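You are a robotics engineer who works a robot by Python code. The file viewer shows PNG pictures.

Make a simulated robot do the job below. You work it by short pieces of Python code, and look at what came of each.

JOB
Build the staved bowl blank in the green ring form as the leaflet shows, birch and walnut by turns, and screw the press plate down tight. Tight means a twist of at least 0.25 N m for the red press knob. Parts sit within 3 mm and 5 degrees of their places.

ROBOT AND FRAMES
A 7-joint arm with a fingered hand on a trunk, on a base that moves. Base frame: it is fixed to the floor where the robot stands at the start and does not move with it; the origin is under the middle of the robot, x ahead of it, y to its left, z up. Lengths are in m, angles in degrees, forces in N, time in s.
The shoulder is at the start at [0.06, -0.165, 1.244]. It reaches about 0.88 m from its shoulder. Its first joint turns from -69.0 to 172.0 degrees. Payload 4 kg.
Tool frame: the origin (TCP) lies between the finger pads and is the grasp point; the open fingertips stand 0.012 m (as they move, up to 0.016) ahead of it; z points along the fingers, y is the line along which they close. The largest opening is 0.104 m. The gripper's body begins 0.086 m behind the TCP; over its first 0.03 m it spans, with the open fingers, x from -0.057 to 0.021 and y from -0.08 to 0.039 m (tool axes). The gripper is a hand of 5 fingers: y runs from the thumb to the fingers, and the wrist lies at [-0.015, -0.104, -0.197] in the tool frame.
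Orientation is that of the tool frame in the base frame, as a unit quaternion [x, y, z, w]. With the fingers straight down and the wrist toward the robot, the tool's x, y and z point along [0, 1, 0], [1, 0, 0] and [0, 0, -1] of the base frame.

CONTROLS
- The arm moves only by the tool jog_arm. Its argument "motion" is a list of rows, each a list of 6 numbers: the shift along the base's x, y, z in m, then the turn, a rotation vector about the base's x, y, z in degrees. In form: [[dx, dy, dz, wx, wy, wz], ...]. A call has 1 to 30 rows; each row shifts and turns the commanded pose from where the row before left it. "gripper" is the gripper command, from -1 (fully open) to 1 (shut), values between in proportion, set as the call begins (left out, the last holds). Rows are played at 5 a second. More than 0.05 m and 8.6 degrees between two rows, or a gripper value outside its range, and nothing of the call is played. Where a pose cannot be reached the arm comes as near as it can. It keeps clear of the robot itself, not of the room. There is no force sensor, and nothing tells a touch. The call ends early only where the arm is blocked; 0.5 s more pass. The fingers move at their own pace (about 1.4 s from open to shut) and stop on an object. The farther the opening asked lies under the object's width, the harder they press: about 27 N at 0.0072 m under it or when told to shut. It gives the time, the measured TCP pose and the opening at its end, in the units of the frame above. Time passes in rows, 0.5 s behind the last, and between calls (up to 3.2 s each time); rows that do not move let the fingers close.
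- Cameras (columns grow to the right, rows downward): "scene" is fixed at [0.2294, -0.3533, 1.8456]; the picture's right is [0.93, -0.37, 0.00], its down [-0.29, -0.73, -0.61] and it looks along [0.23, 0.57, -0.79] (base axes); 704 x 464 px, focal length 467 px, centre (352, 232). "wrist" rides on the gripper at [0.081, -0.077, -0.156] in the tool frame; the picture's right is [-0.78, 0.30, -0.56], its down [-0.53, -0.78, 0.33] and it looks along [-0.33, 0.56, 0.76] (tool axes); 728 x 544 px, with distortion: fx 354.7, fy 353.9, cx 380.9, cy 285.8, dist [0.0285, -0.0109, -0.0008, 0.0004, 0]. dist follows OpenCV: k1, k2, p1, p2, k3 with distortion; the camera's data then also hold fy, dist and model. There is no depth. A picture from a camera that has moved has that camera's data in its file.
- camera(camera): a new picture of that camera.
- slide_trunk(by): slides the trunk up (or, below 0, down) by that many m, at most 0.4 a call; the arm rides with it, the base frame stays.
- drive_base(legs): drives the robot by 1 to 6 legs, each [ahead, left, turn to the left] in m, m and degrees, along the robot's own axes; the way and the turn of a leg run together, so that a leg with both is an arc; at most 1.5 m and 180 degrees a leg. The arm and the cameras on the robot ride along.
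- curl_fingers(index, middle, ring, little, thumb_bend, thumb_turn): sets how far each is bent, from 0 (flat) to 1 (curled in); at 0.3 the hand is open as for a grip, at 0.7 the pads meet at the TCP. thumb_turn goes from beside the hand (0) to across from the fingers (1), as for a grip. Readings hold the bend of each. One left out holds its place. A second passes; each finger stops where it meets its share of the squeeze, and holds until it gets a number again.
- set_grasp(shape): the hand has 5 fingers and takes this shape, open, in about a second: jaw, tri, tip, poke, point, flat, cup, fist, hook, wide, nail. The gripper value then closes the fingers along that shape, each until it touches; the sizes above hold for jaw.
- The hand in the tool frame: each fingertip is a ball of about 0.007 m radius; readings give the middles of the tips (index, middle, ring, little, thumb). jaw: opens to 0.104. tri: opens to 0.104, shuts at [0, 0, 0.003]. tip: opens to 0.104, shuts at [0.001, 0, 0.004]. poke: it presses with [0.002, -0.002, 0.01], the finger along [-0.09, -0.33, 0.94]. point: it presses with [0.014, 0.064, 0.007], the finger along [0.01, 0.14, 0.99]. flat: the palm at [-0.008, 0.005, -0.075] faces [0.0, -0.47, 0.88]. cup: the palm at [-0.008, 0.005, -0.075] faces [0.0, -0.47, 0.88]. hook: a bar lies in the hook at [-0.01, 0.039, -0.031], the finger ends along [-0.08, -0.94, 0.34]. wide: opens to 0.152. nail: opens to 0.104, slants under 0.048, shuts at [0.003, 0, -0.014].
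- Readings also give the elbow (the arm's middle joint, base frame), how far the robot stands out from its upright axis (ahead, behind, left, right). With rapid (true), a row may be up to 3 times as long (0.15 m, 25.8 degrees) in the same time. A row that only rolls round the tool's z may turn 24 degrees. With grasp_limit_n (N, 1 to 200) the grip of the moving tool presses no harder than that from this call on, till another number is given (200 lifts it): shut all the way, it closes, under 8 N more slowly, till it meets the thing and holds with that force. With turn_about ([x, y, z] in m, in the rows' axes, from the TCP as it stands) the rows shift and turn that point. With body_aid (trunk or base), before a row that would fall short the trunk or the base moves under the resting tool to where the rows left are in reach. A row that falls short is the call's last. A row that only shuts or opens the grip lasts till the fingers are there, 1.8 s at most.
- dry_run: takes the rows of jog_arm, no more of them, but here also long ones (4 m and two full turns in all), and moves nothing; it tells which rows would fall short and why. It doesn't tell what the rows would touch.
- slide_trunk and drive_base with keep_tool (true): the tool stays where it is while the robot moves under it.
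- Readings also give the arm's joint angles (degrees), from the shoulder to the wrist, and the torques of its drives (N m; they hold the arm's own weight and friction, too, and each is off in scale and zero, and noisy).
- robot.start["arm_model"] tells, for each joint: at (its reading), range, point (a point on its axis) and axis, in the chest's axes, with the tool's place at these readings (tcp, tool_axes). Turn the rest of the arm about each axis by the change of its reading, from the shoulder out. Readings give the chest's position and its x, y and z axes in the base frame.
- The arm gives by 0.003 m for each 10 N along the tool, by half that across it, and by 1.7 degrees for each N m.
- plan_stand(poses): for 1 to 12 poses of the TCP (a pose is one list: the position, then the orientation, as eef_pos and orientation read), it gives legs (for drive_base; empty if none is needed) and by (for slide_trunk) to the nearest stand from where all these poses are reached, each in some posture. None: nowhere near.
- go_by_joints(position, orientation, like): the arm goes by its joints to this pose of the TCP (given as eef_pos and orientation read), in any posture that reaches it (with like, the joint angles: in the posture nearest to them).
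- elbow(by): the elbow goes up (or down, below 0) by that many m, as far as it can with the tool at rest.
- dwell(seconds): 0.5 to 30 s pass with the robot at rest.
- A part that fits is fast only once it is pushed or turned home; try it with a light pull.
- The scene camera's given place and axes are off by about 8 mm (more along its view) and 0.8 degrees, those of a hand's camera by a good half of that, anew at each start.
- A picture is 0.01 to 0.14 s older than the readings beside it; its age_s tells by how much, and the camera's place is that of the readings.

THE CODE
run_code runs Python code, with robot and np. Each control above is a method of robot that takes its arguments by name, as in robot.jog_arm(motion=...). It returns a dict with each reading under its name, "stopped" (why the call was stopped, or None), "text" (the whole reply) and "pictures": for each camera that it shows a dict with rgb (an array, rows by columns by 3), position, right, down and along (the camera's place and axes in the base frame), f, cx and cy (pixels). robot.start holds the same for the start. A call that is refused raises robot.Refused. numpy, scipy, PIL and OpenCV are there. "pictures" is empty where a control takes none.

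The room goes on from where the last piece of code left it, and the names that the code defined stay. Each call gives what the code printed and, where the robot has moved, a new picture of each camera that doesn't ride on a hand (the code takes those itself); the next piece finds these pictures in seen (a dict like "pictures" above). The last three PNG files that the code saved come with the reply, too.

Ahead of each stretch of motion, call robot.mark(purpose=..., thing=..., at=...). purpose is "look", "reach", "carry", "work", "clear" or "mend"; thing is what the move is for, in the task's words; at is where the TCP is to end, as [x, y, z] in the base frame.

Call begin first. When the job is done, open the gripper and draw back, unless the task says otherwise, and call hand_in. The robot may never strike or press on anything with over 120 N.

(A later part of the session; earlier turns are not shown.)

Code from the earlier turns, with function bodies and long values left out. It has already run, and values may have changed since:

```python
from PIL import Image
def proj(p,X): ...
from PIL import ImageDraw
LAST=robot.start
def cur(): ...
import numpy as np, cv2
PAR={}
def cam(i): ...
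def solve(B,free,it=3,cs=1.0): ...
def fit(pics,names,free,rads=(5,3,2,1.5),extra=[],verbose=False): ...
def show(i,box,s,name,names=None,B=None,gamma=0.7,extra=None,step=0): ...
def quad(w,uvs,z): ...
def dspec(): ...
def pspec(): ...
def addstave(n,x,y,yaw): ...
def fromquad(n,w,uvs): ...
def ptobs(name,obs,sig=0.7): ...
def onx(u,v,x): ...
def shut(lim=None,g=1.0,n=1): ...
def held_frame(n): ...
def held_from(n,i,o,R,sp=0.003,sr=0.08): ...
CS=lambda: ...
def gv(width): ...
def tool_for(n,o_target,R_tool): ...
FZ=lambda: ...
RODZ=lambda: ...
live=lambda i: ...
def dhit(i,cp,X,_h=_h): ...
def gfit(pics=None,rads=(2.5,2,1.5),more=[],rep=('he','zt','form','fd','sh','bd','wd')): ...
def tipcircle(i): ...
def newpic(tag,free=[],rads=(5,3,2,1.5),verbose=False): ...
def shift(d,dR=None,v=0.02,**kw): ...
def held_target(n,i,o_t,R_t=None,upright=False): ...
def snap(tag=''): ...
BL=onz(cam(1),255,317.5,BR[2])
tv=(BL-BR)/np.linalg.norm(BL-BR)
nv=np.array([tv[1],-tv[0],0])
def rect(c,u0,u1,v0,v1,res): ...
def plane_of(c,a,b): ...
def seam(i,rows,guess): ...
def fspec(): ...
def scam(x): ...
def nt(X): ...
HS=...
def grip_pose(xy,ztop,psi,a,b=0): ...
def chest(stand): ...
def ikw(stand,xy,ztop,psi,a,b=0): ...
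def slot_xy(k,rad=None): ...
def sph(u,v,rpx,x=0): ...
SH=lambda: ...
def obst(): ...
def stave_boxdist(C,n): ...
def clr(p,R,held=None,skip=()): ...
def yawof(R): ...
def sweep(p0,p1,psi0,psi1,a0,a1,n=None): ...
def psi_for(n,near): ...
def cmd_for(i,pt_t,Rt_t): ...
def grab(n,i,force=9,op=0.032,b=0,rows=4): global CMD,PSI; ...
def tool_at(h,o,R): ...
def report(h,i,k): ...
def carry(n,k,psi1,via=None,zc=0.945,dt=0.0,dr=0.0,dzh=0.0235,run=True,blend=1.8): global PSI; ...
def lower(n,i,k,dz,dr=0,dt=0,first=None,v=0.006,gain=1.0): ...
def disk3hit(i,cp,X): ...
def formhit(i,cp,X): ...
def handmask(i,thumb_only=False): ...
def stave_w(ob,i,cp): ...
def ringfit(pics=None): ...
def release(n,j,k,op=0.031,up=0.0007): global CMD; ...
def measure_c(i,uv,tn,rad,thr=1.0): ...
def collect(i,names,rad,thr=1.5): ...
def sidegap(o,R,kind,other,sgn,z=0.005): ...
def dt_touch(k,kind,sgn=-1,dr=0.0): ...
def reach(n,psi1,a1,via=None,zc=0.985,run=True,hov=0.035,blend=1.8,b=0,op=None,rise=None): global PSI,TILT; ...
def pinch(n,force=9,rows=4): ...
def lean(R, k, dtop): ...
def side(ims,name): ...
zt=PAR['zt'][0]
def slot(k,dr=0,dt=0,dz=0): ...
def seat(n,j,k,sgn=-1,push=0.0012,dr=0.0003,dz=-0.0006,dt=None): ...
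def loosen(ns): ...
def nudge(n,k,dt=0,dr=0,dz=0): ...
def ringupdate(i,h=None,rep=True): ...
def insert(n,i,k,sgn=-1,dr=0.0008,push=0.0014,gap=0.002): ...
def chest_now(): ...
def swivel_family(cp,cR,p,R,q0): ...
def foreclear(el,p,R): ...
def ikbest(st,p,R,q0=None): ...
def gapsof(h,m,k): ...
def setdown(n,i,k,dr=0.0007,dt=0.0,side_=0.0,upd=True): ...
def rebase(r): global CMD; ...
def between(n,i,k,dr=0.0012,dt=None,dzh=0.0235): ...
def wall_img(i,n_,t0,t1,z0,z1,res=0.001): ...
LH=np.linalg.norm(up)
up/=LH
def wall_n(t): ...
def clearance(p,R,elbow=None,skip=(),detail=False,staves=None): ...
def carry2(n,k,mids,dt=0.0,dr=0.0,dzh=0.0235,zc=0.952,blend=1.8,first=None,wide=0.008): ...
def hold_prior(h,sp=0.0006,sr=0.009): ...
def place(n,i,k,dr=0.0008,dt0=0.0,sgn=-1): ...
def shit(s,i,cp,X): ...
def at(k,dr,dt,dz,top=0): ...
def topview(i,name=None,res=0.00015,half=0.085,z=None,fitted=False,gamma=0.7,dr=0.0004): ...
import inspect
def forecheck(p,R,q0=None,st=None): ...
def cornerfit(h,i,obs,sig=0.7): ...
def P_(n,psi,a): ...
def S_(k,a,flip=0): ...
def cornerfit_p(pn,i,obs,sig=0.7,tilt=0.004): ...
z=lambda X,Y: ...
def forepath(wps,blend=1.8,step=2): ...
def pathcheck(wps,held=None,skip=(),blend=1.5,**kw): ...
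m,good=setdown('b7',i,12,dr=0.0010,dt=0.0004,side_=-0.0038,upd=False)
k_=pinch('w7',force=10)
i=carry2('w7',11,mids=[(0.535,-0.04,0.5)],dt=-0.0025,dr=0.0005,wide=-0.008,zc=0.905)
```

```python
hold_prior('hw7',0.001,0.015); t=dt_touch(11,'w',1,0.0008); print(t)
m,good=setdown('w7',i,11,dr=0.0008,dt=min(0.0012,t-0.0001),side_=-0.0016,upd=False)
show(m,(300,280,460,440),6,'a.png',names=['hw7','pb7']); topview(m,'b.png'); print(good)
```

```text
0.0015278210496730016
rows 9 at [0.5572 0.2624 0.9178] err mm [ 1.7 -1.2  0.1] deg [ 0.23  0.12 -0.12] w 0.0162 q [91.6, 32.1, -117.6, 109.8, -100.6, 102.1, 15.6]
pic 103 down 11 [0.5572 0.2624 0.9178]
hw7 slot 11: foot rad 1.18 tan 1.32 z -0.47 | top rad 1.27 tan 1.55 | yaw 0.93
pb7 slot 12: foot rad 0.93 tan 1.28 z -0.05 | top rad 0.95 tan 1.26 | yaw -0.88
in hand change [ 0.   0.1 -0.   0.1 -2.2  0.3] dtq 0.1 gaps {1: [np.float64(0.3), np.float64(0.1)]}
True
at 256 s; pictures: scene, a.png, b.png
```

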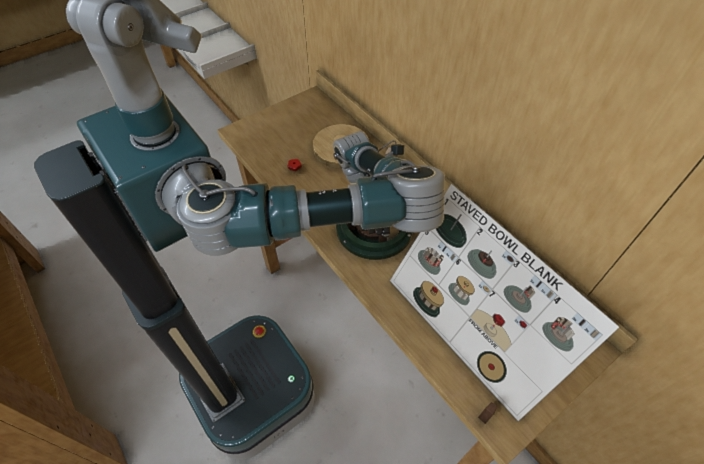

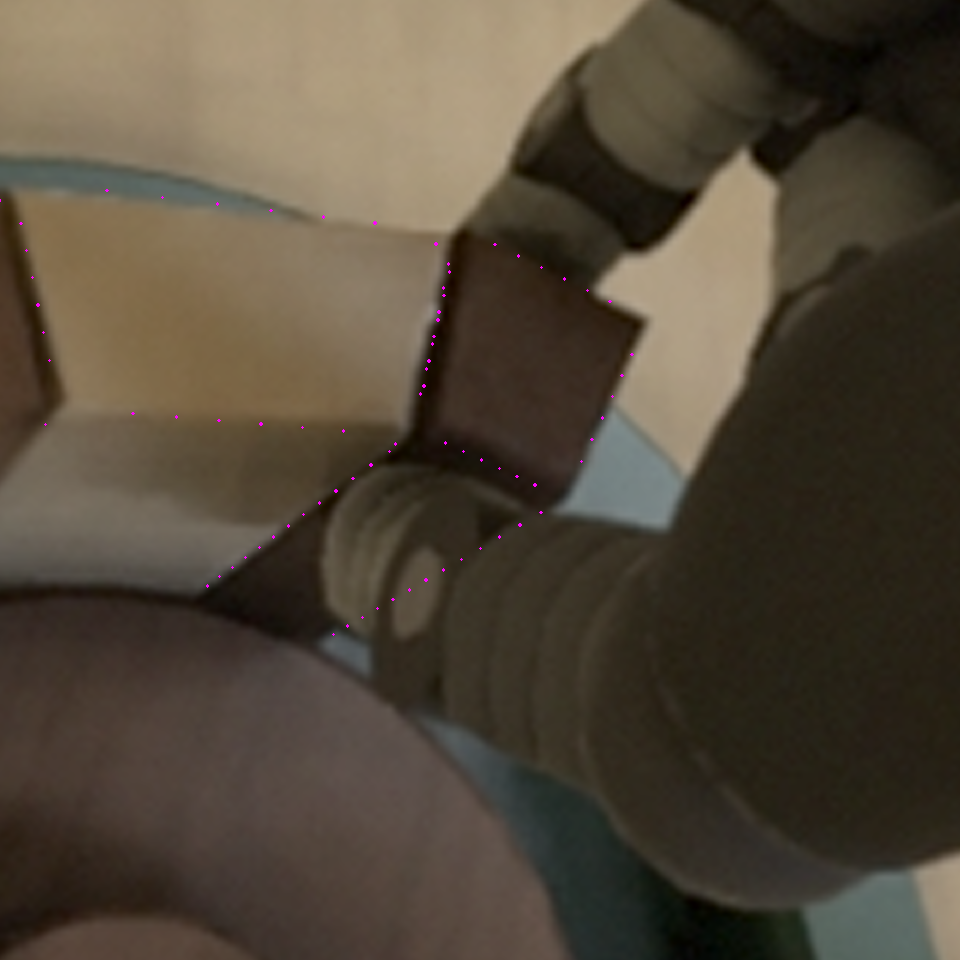

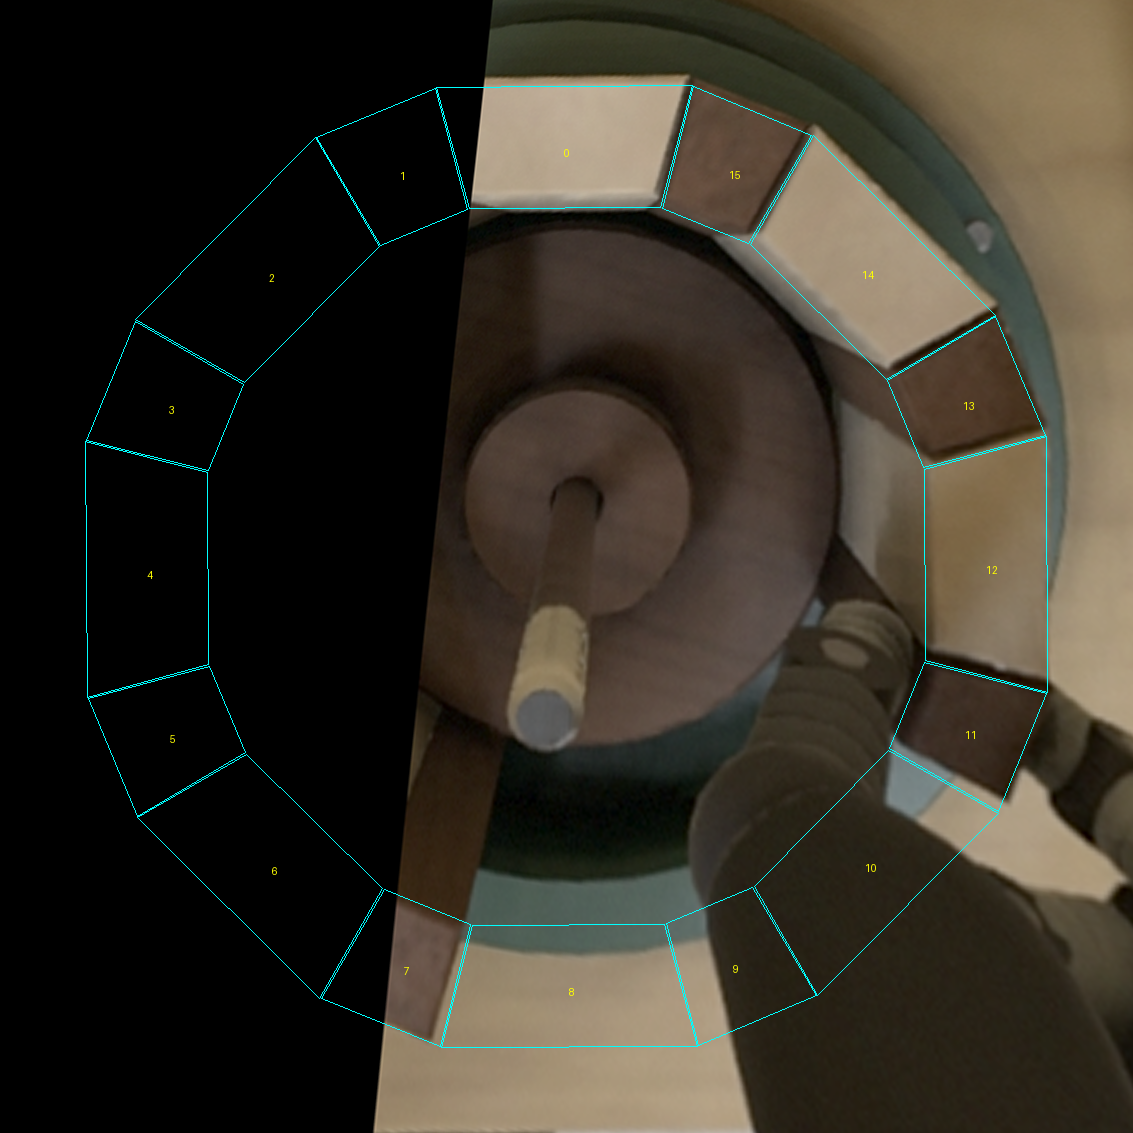

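```python
i=release('w7',m,11,up=0.0004); ringupdate(i); PSI=-97.5; TILT=12
i=reach('b6',-15,10,via=[(0.70*nv+0.125*tv)[:2]],zc=0.985,run=False)
g,Rg=S_(10,10); forecheck(g,Rg); print({k:round(v*1e3,1) for k,v in clr(g,Rg).items() if v<0.05})
```

```text
pic 104 let go 11 [0.5567 0.2633 0.9167]
pb7 slot 12: foot rad 0.95 tan 1.25 z -0.04 | top rad 1.03 tan 1.26 | yaw -0.83
pw7 slot 11: foot rad 0.99 tan 1.52 z 0.04 | top rad 1.01 tan 1.56 | yaw 1.39
w 0.0322
ring (rad,tan,yaw): 0:(1.7,1.1,-0.7) 1:(1.8,-0.8,0.3) 2:(2.0,0.1,-0.6) 3:(1.4,-2.4,2.0) 4:(0.7,-0.8,-0.1) 5:(1.9,-0.2,-0.5) 6:(1.0,-1.1,-0.7) 7:(0.4,-0.7,1.7) 11:(1.0,1.5,0.1) 12:(1.0,1.2,-1.9) 13:(1.1,1.7,-2.4) 14:(1.6,1.2,-1.3) 15:(1.6,1.3,-1.1) disk [-1.6  0.3]
path 18 rows; reach True  {'rod': (np.float64(13.0), 0), 'pb7': (np.float64(5.6), 0), 'pw7': (np.float64(5.0), 0)}
forearm-leaflet 68 mm
[  85.   32. -109.  103.  -89.  107.   32.] el [0.52 0.09 1.22] fore 122 marg 8
[  95.   28. -121.  103.  -82.   98.   31.] el [0.52 0.11 1.27] fore 133 marg 17
[ 103.   22. -133.  103.  -75.   88.   29.] el [0.52 0.14 1.31] fore 148 marg 14
{'rod': np.float64(10.2), 'pb8': np.float64(40.8), 'pw2': np.float64(28.9), 'pb1': np.float64(46.9), 'pw6': np.float64(31.9), 'pb7': np.float64(17.3), 'pw7': np.float64(10.6)}
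at 258 s; pictures: scene
```

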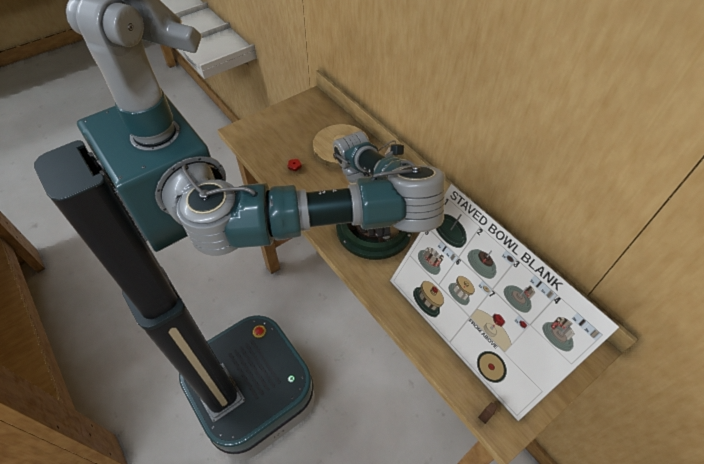

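```python
i=reach('b6',-15,10,via=[(0.70*nv+0.125*tv)[:2]],zc=0.985)
show(i,(0,0,728,544),2,'a.png',names=['b5','b6'])
g,Rg=grip_pose(PAR['b6'][:2],zt+SH(),PSI,TILT); print(PSI,{k:round(v*1e3,1) for k,v in clr(g,Rg,skip=['b6']).items() if v<0.05})
```

```text
path 18 rows; reach True  {'rod': (np.float64(13.0), 0), 'pb7': (np.float64(5.6), 0), 'pw7': (np.float64(5.0), 0)}
forearm-leaflet 68 mm
rows 17 at [0.7205 0.3635 0.9337] err mm [ 2.1 -1.  -1.6] deg [ 0.08  0.09 -0.11] w 0.0322 q [99.4, 32.8, -123.7, 96.6, -128.9, 59.8, -63.7]
pic 105 hover b6 [0.7205 0.3635 0.9337]
105 b6 62 / 62 med 0.13 | 
b6 moved [-0.2  0.1 -0.6]
-15.05949185645835 {'rail': np.float64(35.7), 'pb4': np.float64(37.8), 'pw4': np.float64(30.8), 'pb3': np.float64(44.4), 'pw1': np.float64(29.4), 'pb1': np.float64(39.6)}
at 262 s; pictures: scene, a.png
```

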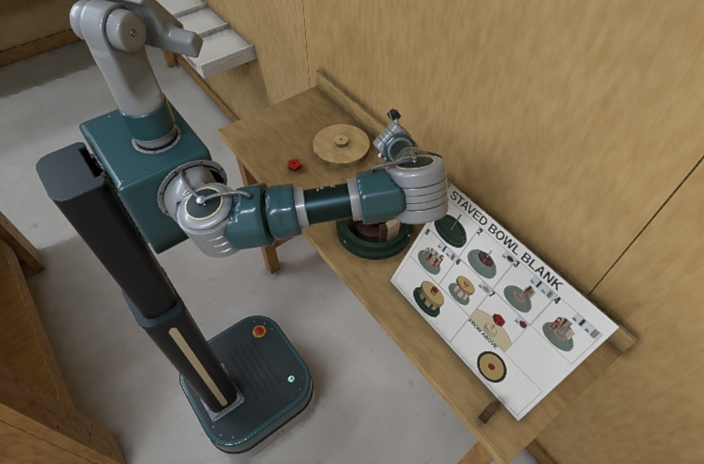

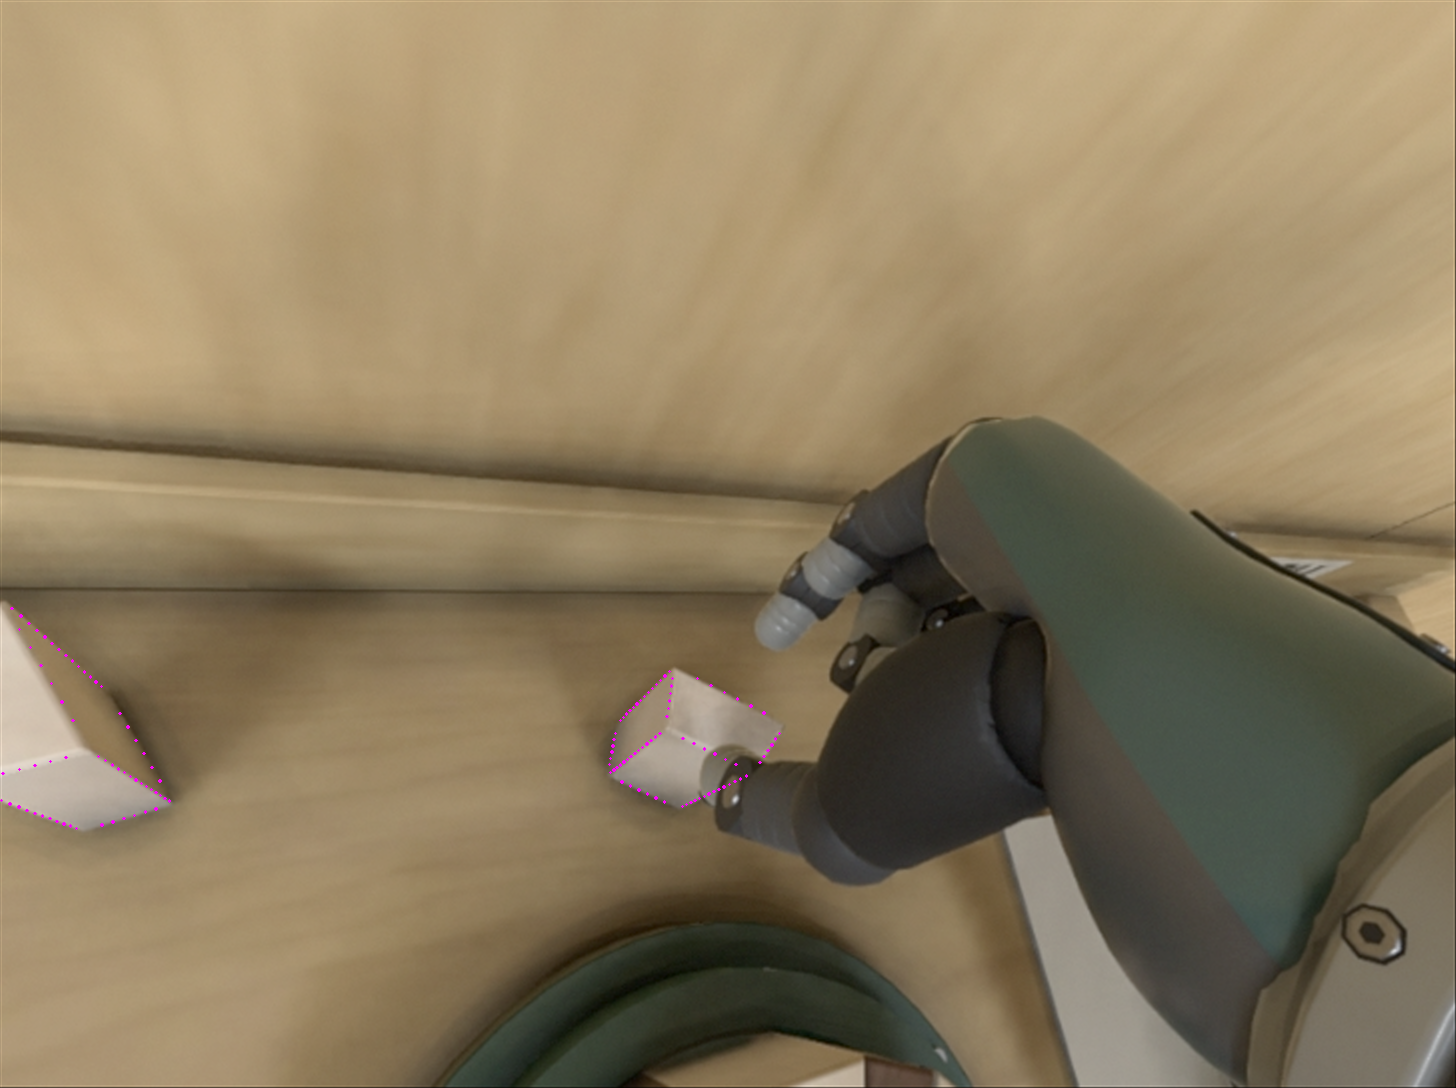

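```python
j=grab('b6',i); k_=pinch('b6',force=10); show(k_,(270,260,480,460),4,'b.png',names=['hb6'])
i=carry2('b6',10,mids=[(0.70,0.13,0.45),(0.63,0.12,0.8)],dt=-0.002,dr=0.0005,wide=-0.007,zc=0.947)
if i is not None:
    PSI=-120; TILT=10; ringupdate(i,'hb6'); report('hb6',i,10); print(gapsof('hb6',i,10)); show(i,(220,230,480,460),4,'a.png',names=['hb6','pw7','pb7'])
```

```text
rows 5 at [0.7174 0.3648 0.9004] err mm [ 1.3 -1.2 -0.6] deg [ 0.31 -0.17  0.09] w 0.0332 q [95.3, 31.5, -124.2, 94.7, -132.7, 58.9, -60.5]
pic 106 at b6 [0.7174 0.3648 0.9004]
grip error mm (tool) [0.  1.2 0.1] [0.0002, 0.0231, 0.0039] [-0.0007, -0.0245, 0.0036]
t 265.5 w 0.0153 tips [0.0011, 0.0132, 0.0039] [-0.0007, -0.0148, 0.0034] bend [0.65, 0.98, 0.99, 1.0, 0.64, 1.0]
pic 107 pinch b6 [0.7175 0.3647 0.9003]
107 hb6 55 / 55 med 0.14 | 
moved mm [-1.25  0.51  0.01] deg [-0.06  0.06  0.56]
path 23 rows; reach True  {'h-pw7': (np.float64(3.5), 22), 'h-ring': (np.float64(5.3), 22)}
forearm-leaflet 75 mm
rows 23 at [0.5328 0.2742 0.9419] err mm [ 3.  -0.4 -0.1] deg [ 0.09 -0.32 -0.2 ] w 0.0153 q [100.3, 27.3, -122.8, 104.7, -76.5, 97.2, 33.0]
pic 108 over slot 10 [0.5328 0.2742 0.9419]
hb6 slot 10: foot rad 0.34 tan -0.82 z 23.15 | top rad 1.13 tan -1.05 | yaw -2.20
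in hand change [ 0.1 -0.4  0.   6.5  0.7  6.5]
ring (rad,tan,yaw): 0:(1.8,1.6,-1.2) 1:(1.8,-0.8,0.3) 2:(2.0,0.1,-0.6) 3:(1.4,-2.4,2.0) 4:(0.7,-0.8,-0.1) 5:(1.9,-0.4,-0.3) 6:(1.2,-1.2,-0.9) 7:(0.4,-1.3,1.3) 11:(1.1,1.9,-0.5) 12:(0.8,1.3,-1.9) 13:(1.1,1.9,-2.7) 14:(1.7,1.1,-1.7) 15:(1.6,2.2,-2.0) disk [-1.3 -0.2]
hb6 slot 10: foot rad 0.20 tan -0.94 z 23.45 | top rad 0.96 tan -1.05 | yaw -2.30
{1: [np.float64(3.4), np.float64(3.8)]}
at 271 s; pictures: scene, b.png, a.png
```

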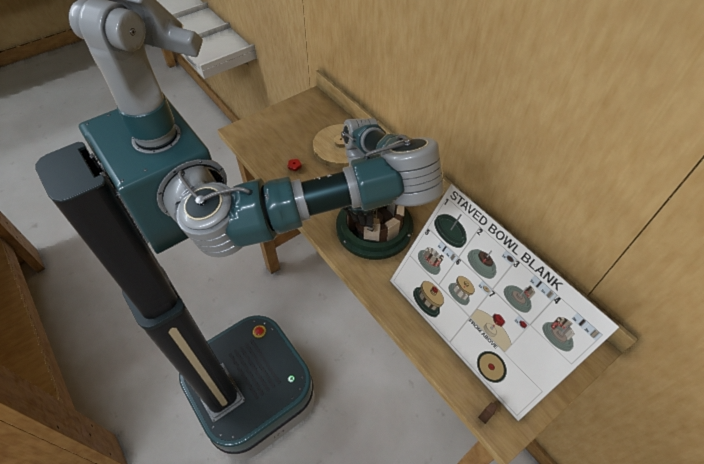

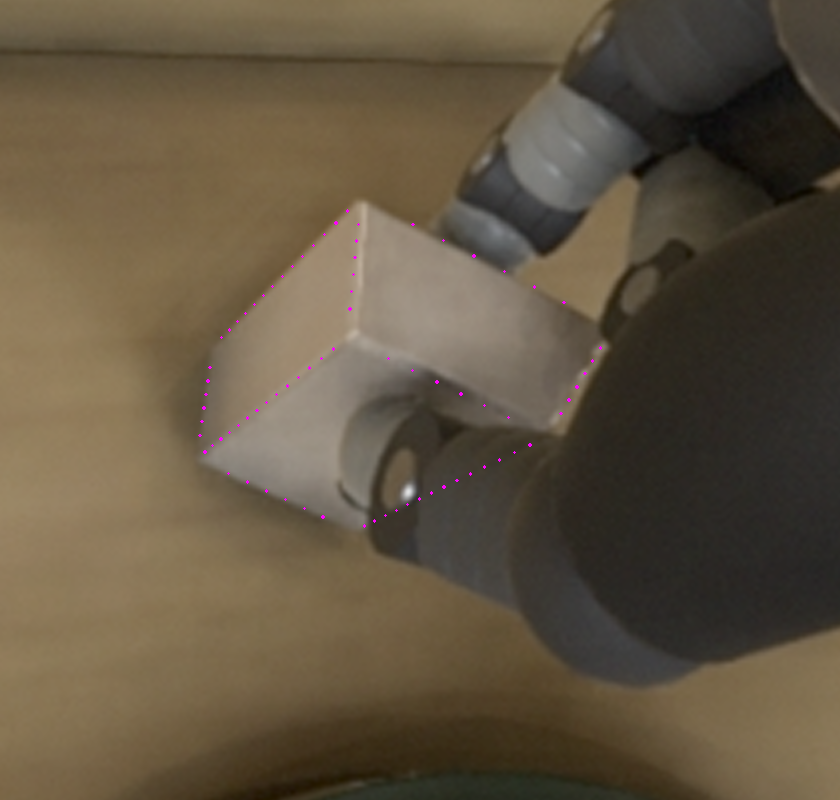

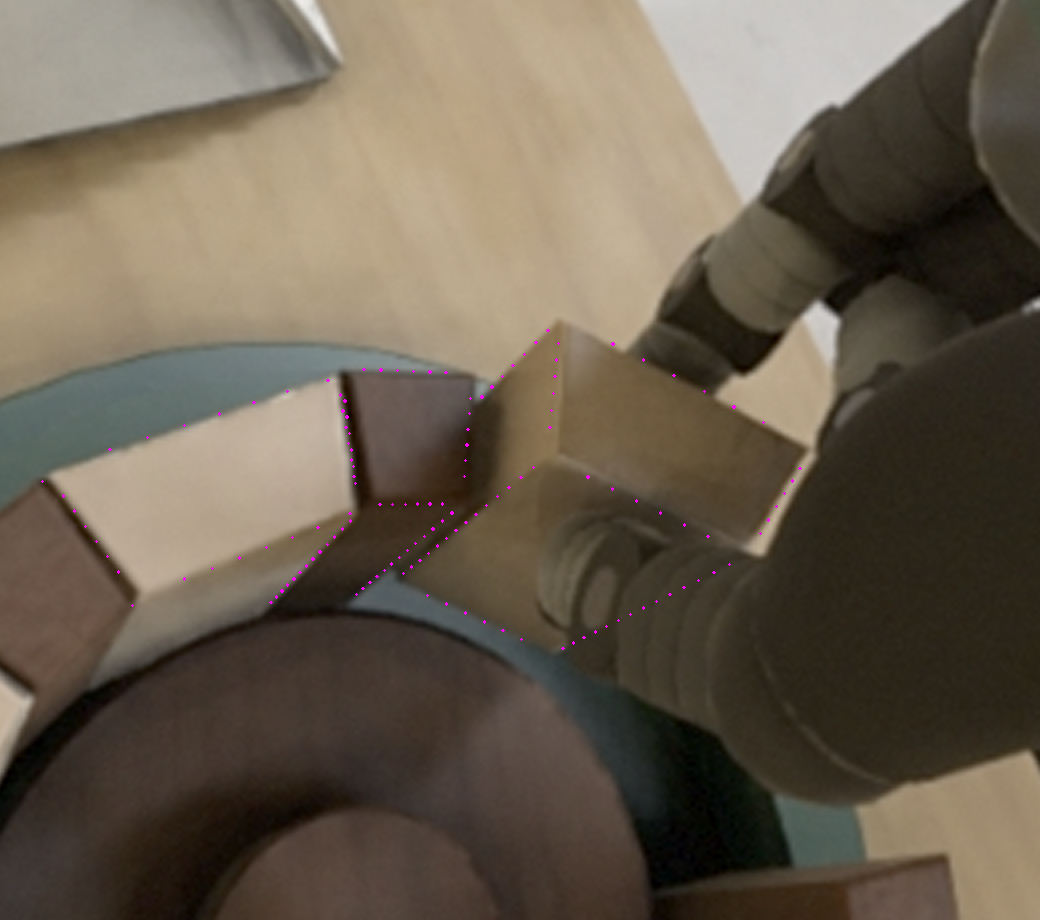

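```python
hold_prior('hb6',0.001,0.015); t=dt_touch(10,'b',1,0.0009); print(t)
m,good=setdown('b6',i,10,dr=0.0009,dt=min(0.0011,t-0.0001),side_=-0.0008,upd=False)
show(m,(300,280,460,440),6,'a.png',names=['hb6','pw7']); topview(m,'b.png'); print(good)
```

```text
0.002267547041687383
rows 8 at [0.5338 0.2718 0.9174] err mm [ 2.1 -1.5 -0.7] deg [-0.03  0.16 -0.13] w 0.0153 q [97.8, 26.2, -124.2, 103.5, -79.8, 96.1, 30.5]
pic 109 down 10 [0.5338 0.2718 0.9174]
hb6 slot 10: foot rad 1.09 tan 1.76 z 0.05 | top rad 0.81 tan 1.23 | yaw 0.76
pw7 slot 11: foot rad 0.81 tan 2.11 z 0.00 | top rad 0.82 tan 2.21 | yaw 1.44
in hand change [ 0.1  0.1  0.  -1.7  9.1 11.1] dtq 0.0 gaps {1: [np.float64(0.9), np.float64(1.3)]}
True
at 272 s; pictures: scene, a.png, b.png
```

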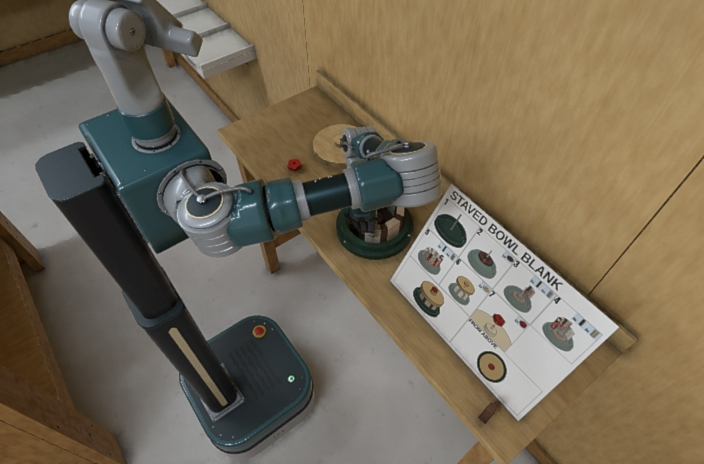

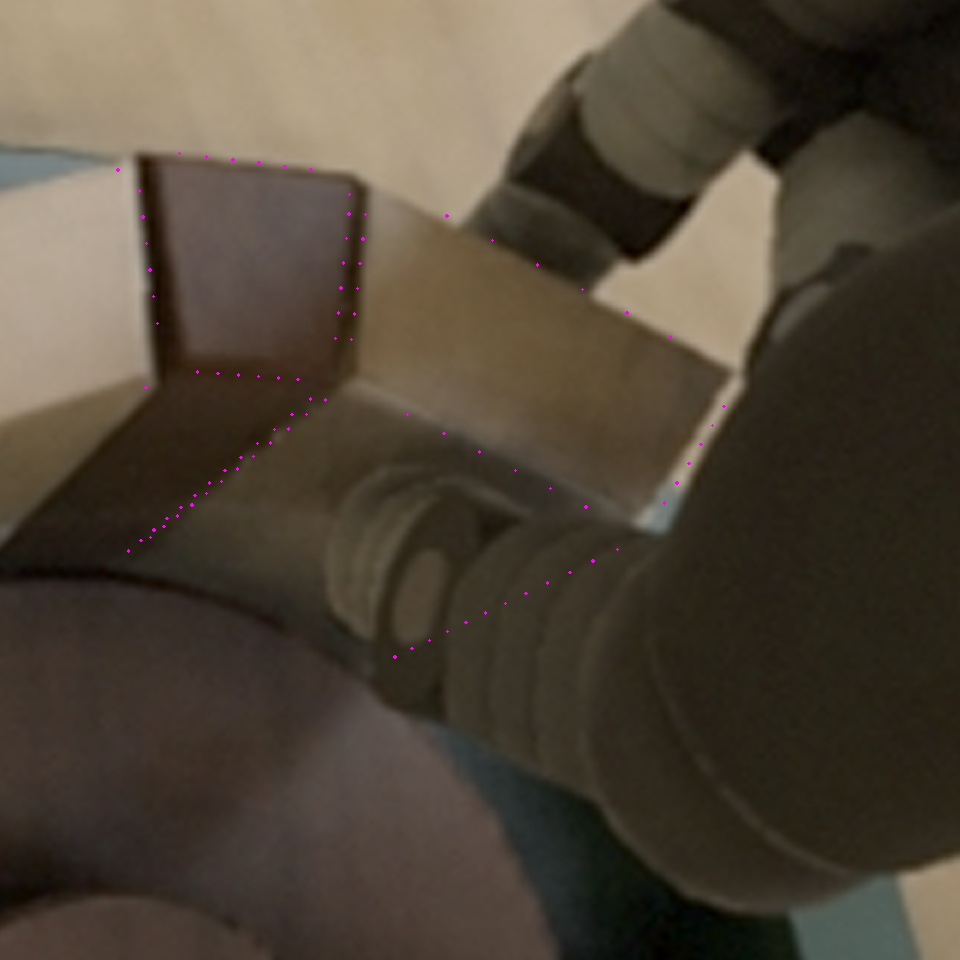

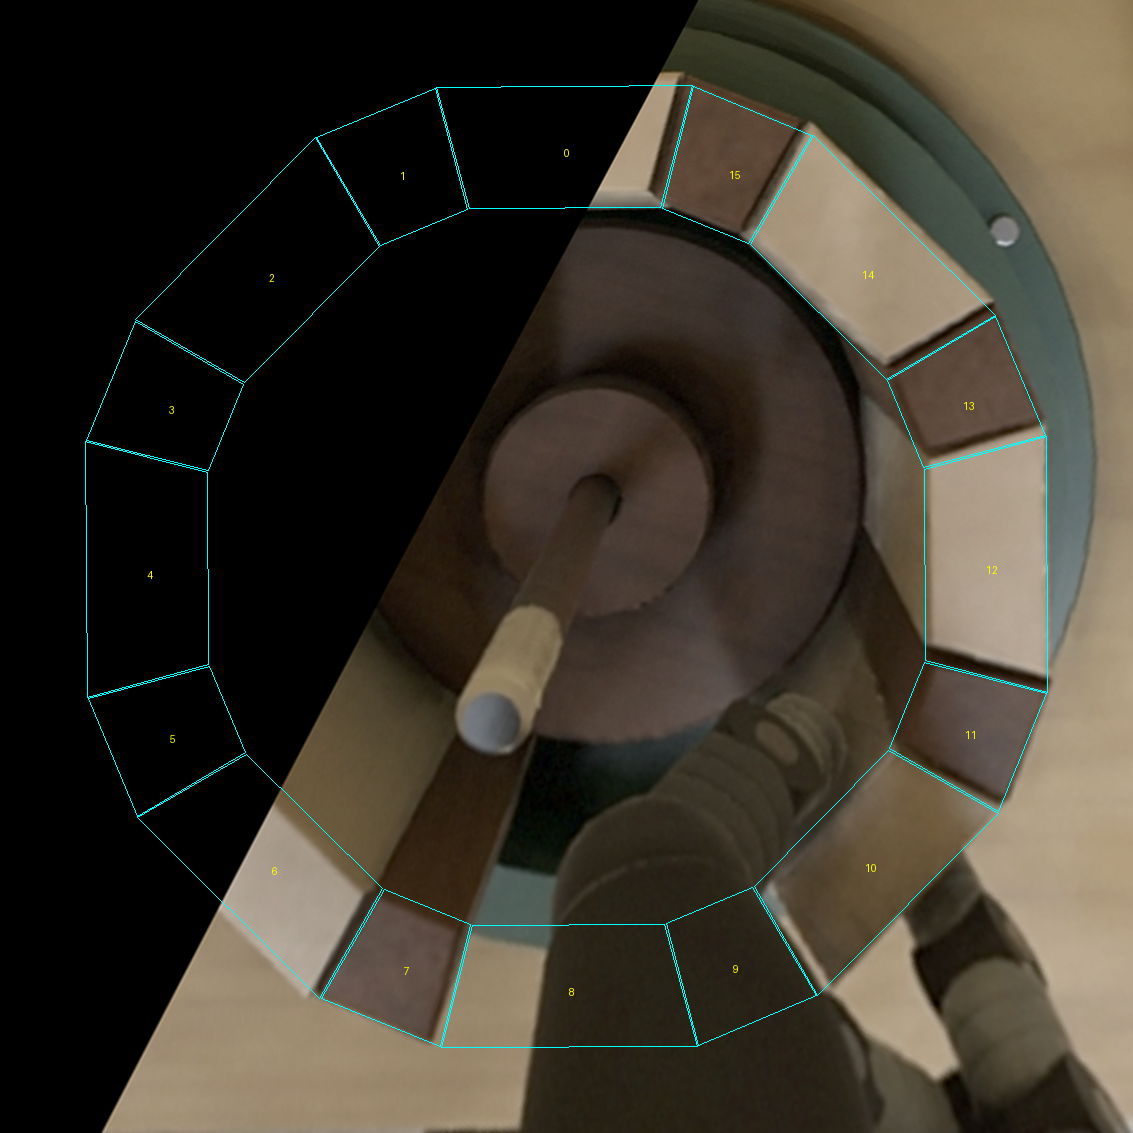

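```python
i=release('b6',m,10,up=0.0004); ringupdate(i); PSI=-120; TILT=10
for a in (5,12):
    reach('w8',-155,a,via=[(0.52*nv+0.03*tv)[:2]],zc=0.97,run=False)
    g,Rg=P_('w8',-155,a); print(a,{k:round(v*1e3,1) for k,v in clr(g,Rg,skip=['w8']).items() if v<0.09}); forecheck(g,Rg,[90,90,-110,100,-100,100,0])
    g,Rg=S_(9,a); print({k:round(v*1e3,1) for k,v in clr(g,Rg).items() if v<0.03})
```

```text
pic 110 let go 10 [0.5337 0.2717 0.9174]
pw7 slot 11: foot rad 0.84 tan 2.19 z 0.02 | top rad 0.88 tan 2.25 | yaw 1.35
pb6 slot 10: foot rad 1.18 tan 1.59 z -0.05 | top rad 1.18 tan 1.53 | yaw 0.48
w 0.0319
ring (rad,tan,yaw): 0:(1.9,1.6,-1.1) 1:(1.8,-0.8,0.3) 2:(2.0,0.1,-0.6) 3:(1.4,-2.4,2.0) 4:(0.7,-0.8,-0.1) 5:(1.9,-0.4,-0.3) 6:(1.3,-1.2,-1.3) 7:(0.4,-1.3,1.0) 10:(1.3,1.5,-1.1) 11:(1.0,2.0,-0.7) 12:(0.9,1.4,-2.3) 13:(1.2,1.4,-2.4) 14:(1.7,0.1,-0.0) 15:(1.6,1.3,-0.4) disk [-1.2 -0.5]
path 19 rows; reach True  {'rod': (np.float64(10.9), 0), 'pw7': (np.float64(10.0), 0), 'pb6': (np.float64(4.9), 0)}
forearm-leaflet 27 mm
5 {'leaf': np.float64(24.3)}
[  40.   73.  -48.   61. -118.  110.  -24.] el [ 0.35 -0.12  1.17] fore 27 marg 5
[  50.   75.  -63.   61. -111.  107.  -22.] el [ 0.35 -0.12  1.18] fore 27 marg 8
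[  61.   76.  -79.   61. -106.  104.  -21.] el [ 0.36 -0.12  1.2 ] fore 27 marg 11
[  72.   76.  -95.   61. -101.  101.  -21.] el [ 0.36 -0.12  1.21] fore 27 marg 14
[  83.   75. -110.   61.  -96.   98.  -20.] el [ 0.37 -0.12  1.23] fore 27 marg 17
[  93.   74. -126.   61.  -91.   95.  -20.] el [ 0.38 -0.11  1.24] fore 27 marg 20
[ 102.   71. -142.   61.  -84.   90.  -20.] el [ 0.39 -0.11  1.26] fore 27 marg 5
{'rod': np.float64(10.6), 'pw2': np.float64(18.4), 'pb7': np.float64(29.5), 'pw7': np.float64(19.5), 'pb6': np.float64(6.1)}
path 19 rows; reach True  {'rod': (np.float64(10.9), 0), 'pw7': (np.float64(10.0), 0), 'pb6': (np.float64(4.9), 0)}
forearm-leaflet 28 mm
12 {'leaf': np.float64(24.7)}
[  32.   73.  -40.   68. -123.  110.  -17.] el [ 0.34 -0.12  1.16] fore 28 marg 5
[  42.   75.  -55.   68. -117.  107.  -15.] el [ 0.34 -0.13  1.18] fore 28 marg 8
[  53.   77.  -71.   68. -112.  104.  -14.] el [ 0.35 -0.13  1.19] fore 28 marg 11
[  64.   77.  -86.   68. -108.  101.  -13.] el [ 0.35 -0.13  1.21] fore 28 marg 14
[  76.   77. -101.   68. -104.   99.  -12.] el [ 0.36 -0.12  1.22] fore 28 marg 16
[  88.   76. -117.   68. -100.   96.  -11.] el [ 0.36 -0.12  1.23] fore 28 marg 19
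[  98.   74. -133.   68.  -95.   92.  -11.] el [ 0.37 -0.12  1.25] fore 28 marg 14
[ 105.   72. -143.   68.  -90.   89.  -11.] el [ 0.38 -0.11  1.26] fore 28 marg 4
{'rod': np.float64(12.3), 'pb8': np.float64(28.7), 'pw2': np.float64(17.0), 'pb7': np.float64(29.5), 'pw7': np.float64(19.5), 'pb6': np.float64(6.9)}
at 274 s; pictures: scene
```

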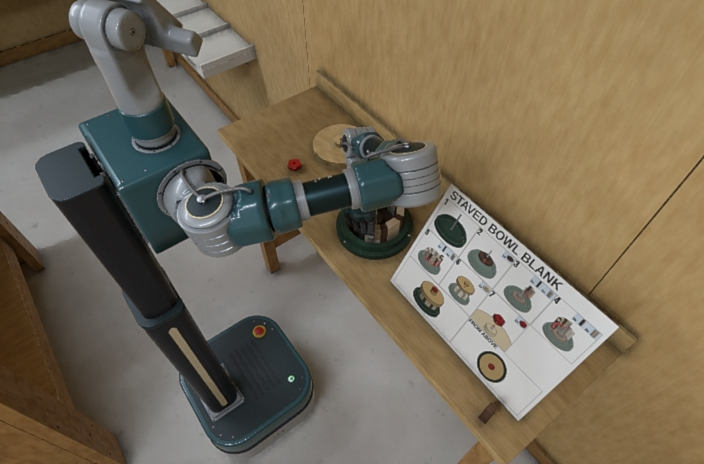

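```python
print(HS[12:].round(3))
g,Rg=P_('w8',-155,10); C=HS[:,:3]@Rg.T+g
u=np.clip((C-BL)@(-tv),0,0.421); v=np.clip((C-BL)@up,0,LH); print(((np.linalg.norm(C-(BL-u[:,None]*tv+v[:,None]*up),axis=1)-HS[:,3])*1e3).round(0))
def overlay(c,polys,name,s=2,circ=None):
    im=Image.fromarray((255*(c['rgb']/255.)**0.8).astype(np.uint8)).resize((c['rgb'].shape[1]*s,c['rgb'].shape[0]*s),Image.LANCZOS); d=ImageDraw.Draw(im)
    for P in polys:
        ok=((P-c['position'])@c['along'])>0.03; uv=(proj(c,P[ok])+0.5)*s
        for q in uv:
            if abs(q).max()<5000: d.ellipse([q[0]-1,q[1]-1,q[0]+1,q[1]+1],fill=(255,0,255))
    for (P,r) in (circ or []):
        q=(proj(c,P[None])[0]+0.5)*s; rr=r*c['f']/((P-c['position'])@c['along'])*s; d.ellipse([q[0]-rr,q[1]-rr,q[0]+rr,q[1]+rr],outline=(0,255,255))
    im.save(name); return im
s_=np.linspace(0,1,80)[:,None]; E=[BL-0.421*s_*tv,BL+LH*up-0.421*s_*tv,BL+LH*up*s_,BL-0.421*tv+LH*up*s_]
overlay(cam(86),E,'a.png')
p,R=cur(); sc=seen['scene']; 
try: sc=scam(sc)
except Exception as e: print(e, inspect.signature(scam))
im=overlay(sc,E,'b.png',s=4,circ=[(R@h_[:3]+p,h_[3]) for h_ in HS]); im.crop((1000,300,2100,1200)).save('b.png')
```

```text
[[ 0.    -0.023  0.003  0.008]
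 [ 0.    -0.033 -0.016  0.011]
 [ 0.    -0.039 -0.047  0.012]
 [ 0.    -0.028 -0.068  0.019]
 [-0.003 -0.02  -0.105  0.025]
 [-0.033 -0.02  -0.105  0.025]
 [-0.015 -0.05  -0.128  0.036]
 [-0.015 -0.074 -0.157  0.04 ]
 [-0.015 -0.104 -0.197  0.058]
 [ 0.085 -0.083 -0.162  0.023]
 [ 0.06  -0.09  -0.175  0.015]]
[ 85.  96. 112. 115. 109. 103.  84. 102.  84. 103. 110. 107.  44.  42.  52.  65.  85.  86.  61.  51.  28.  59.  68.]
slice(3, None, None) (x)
at 274 s; pictures: a.png, b.png
```

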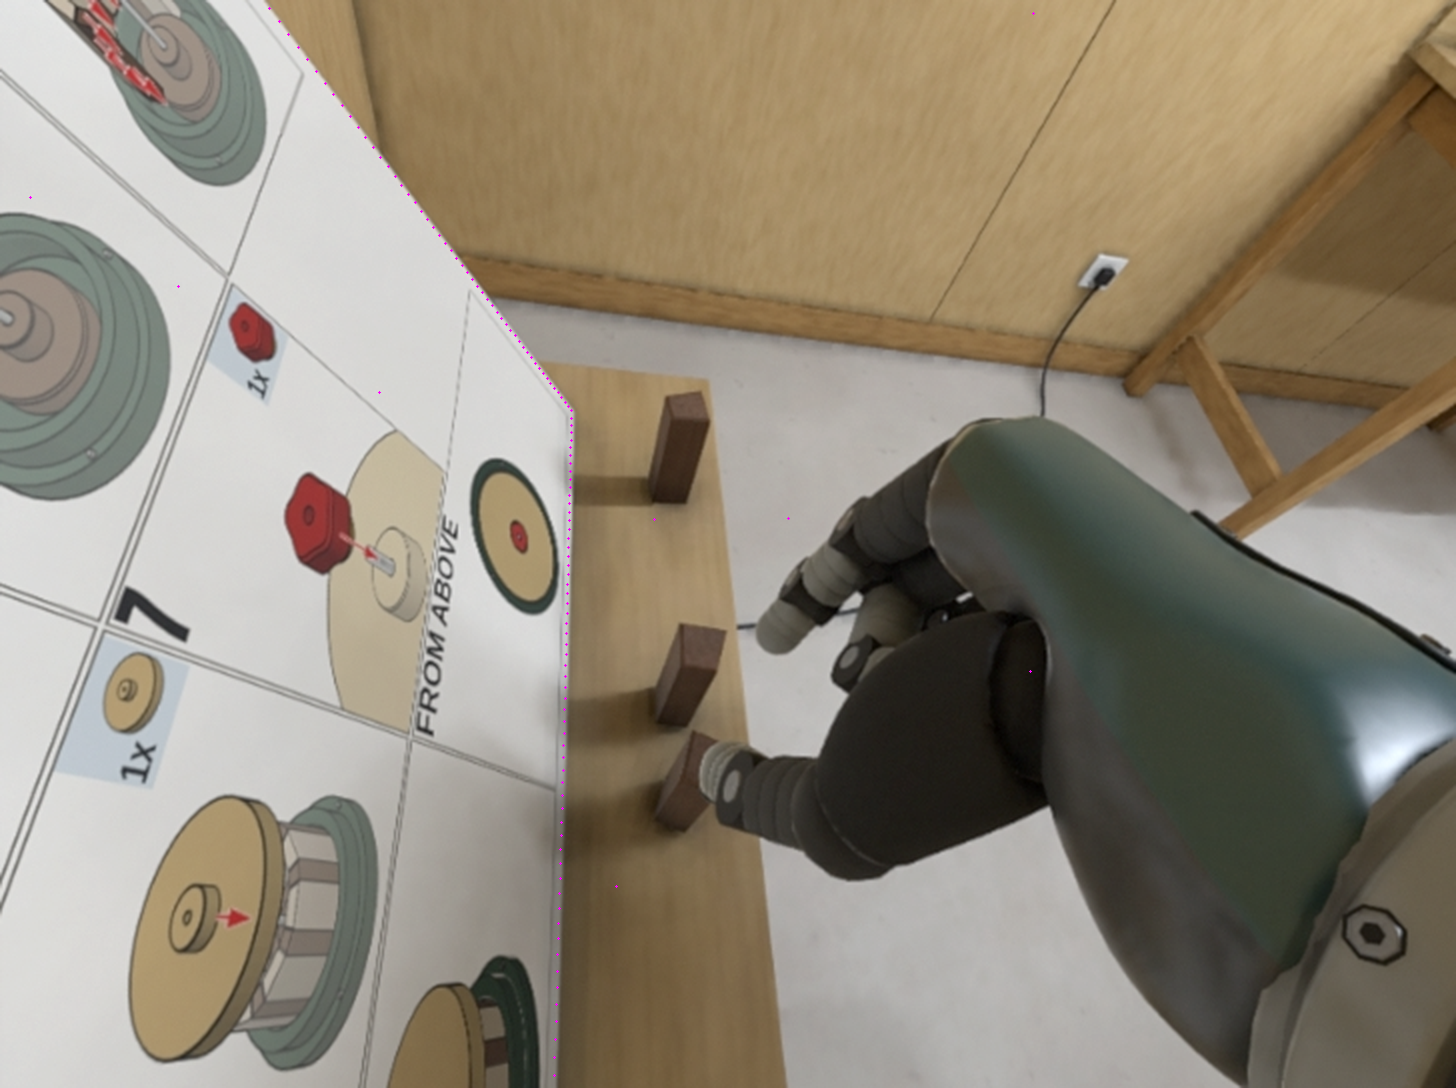

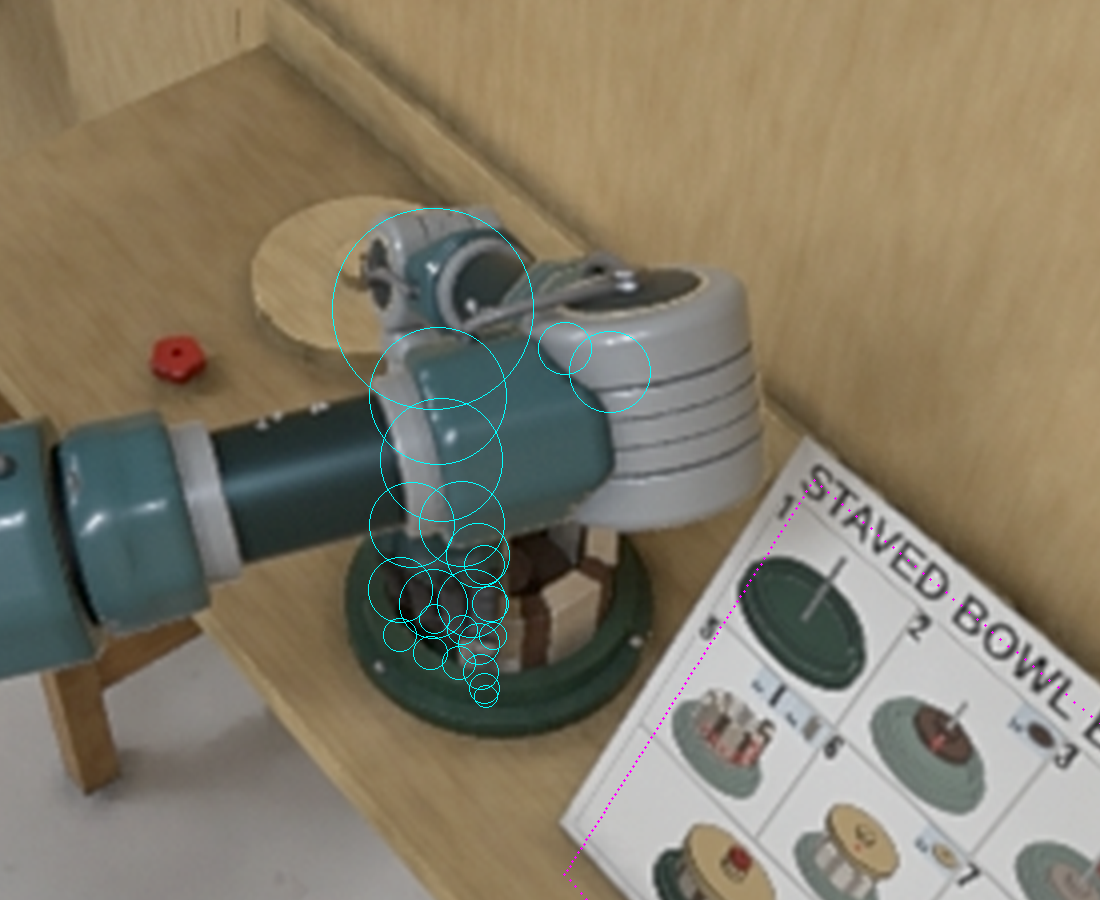

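```python
i=reach('w8',-155,10,via=[(0.515*nv+0.03*tv)[:2]],zc=0.97)
show(i,(0,0,728,544),2,'a.png',names=['w8'])
g,Rg=grip_pose(PAR['w8'][:2],zt+SH(),psi_for('w8',PSI),TILT); print(PSI,{k:round(v*1e3,1) for k,v in clr(g,Rg,skip=['w8']).items() if v<0.05},LAST['elbow'])
```

```text
path 19 rows; reach True  {'rod': (np.float64(10.9), 0), 'pw7': (np.float64(10.0), 0), 'pb6': (np.float64(4.9), 0)}
forearm-leaflet 28 mm
rows 18 at [ 0.58   -0.2169  0.934 ] err mm [ 2.1 -2.2 -1.3] deg [-0.22  0.11  0.07] w 0.032 q [100.7, 77.7, -125.4, 69.8, -98.5, 100.6, -13.6]
pic 111 hover w8 [ 0.58   -0.2169  0.934 ]
111 w8 59 / 65 med 0.09 | 
w8 moved [-0.   0.   0.7]
-156.73015483598687 {'leaf': np.float64(25.5)} [0.3538, -0.1255, 1.2456]
at 278 s; pictures: scene, a.png
```

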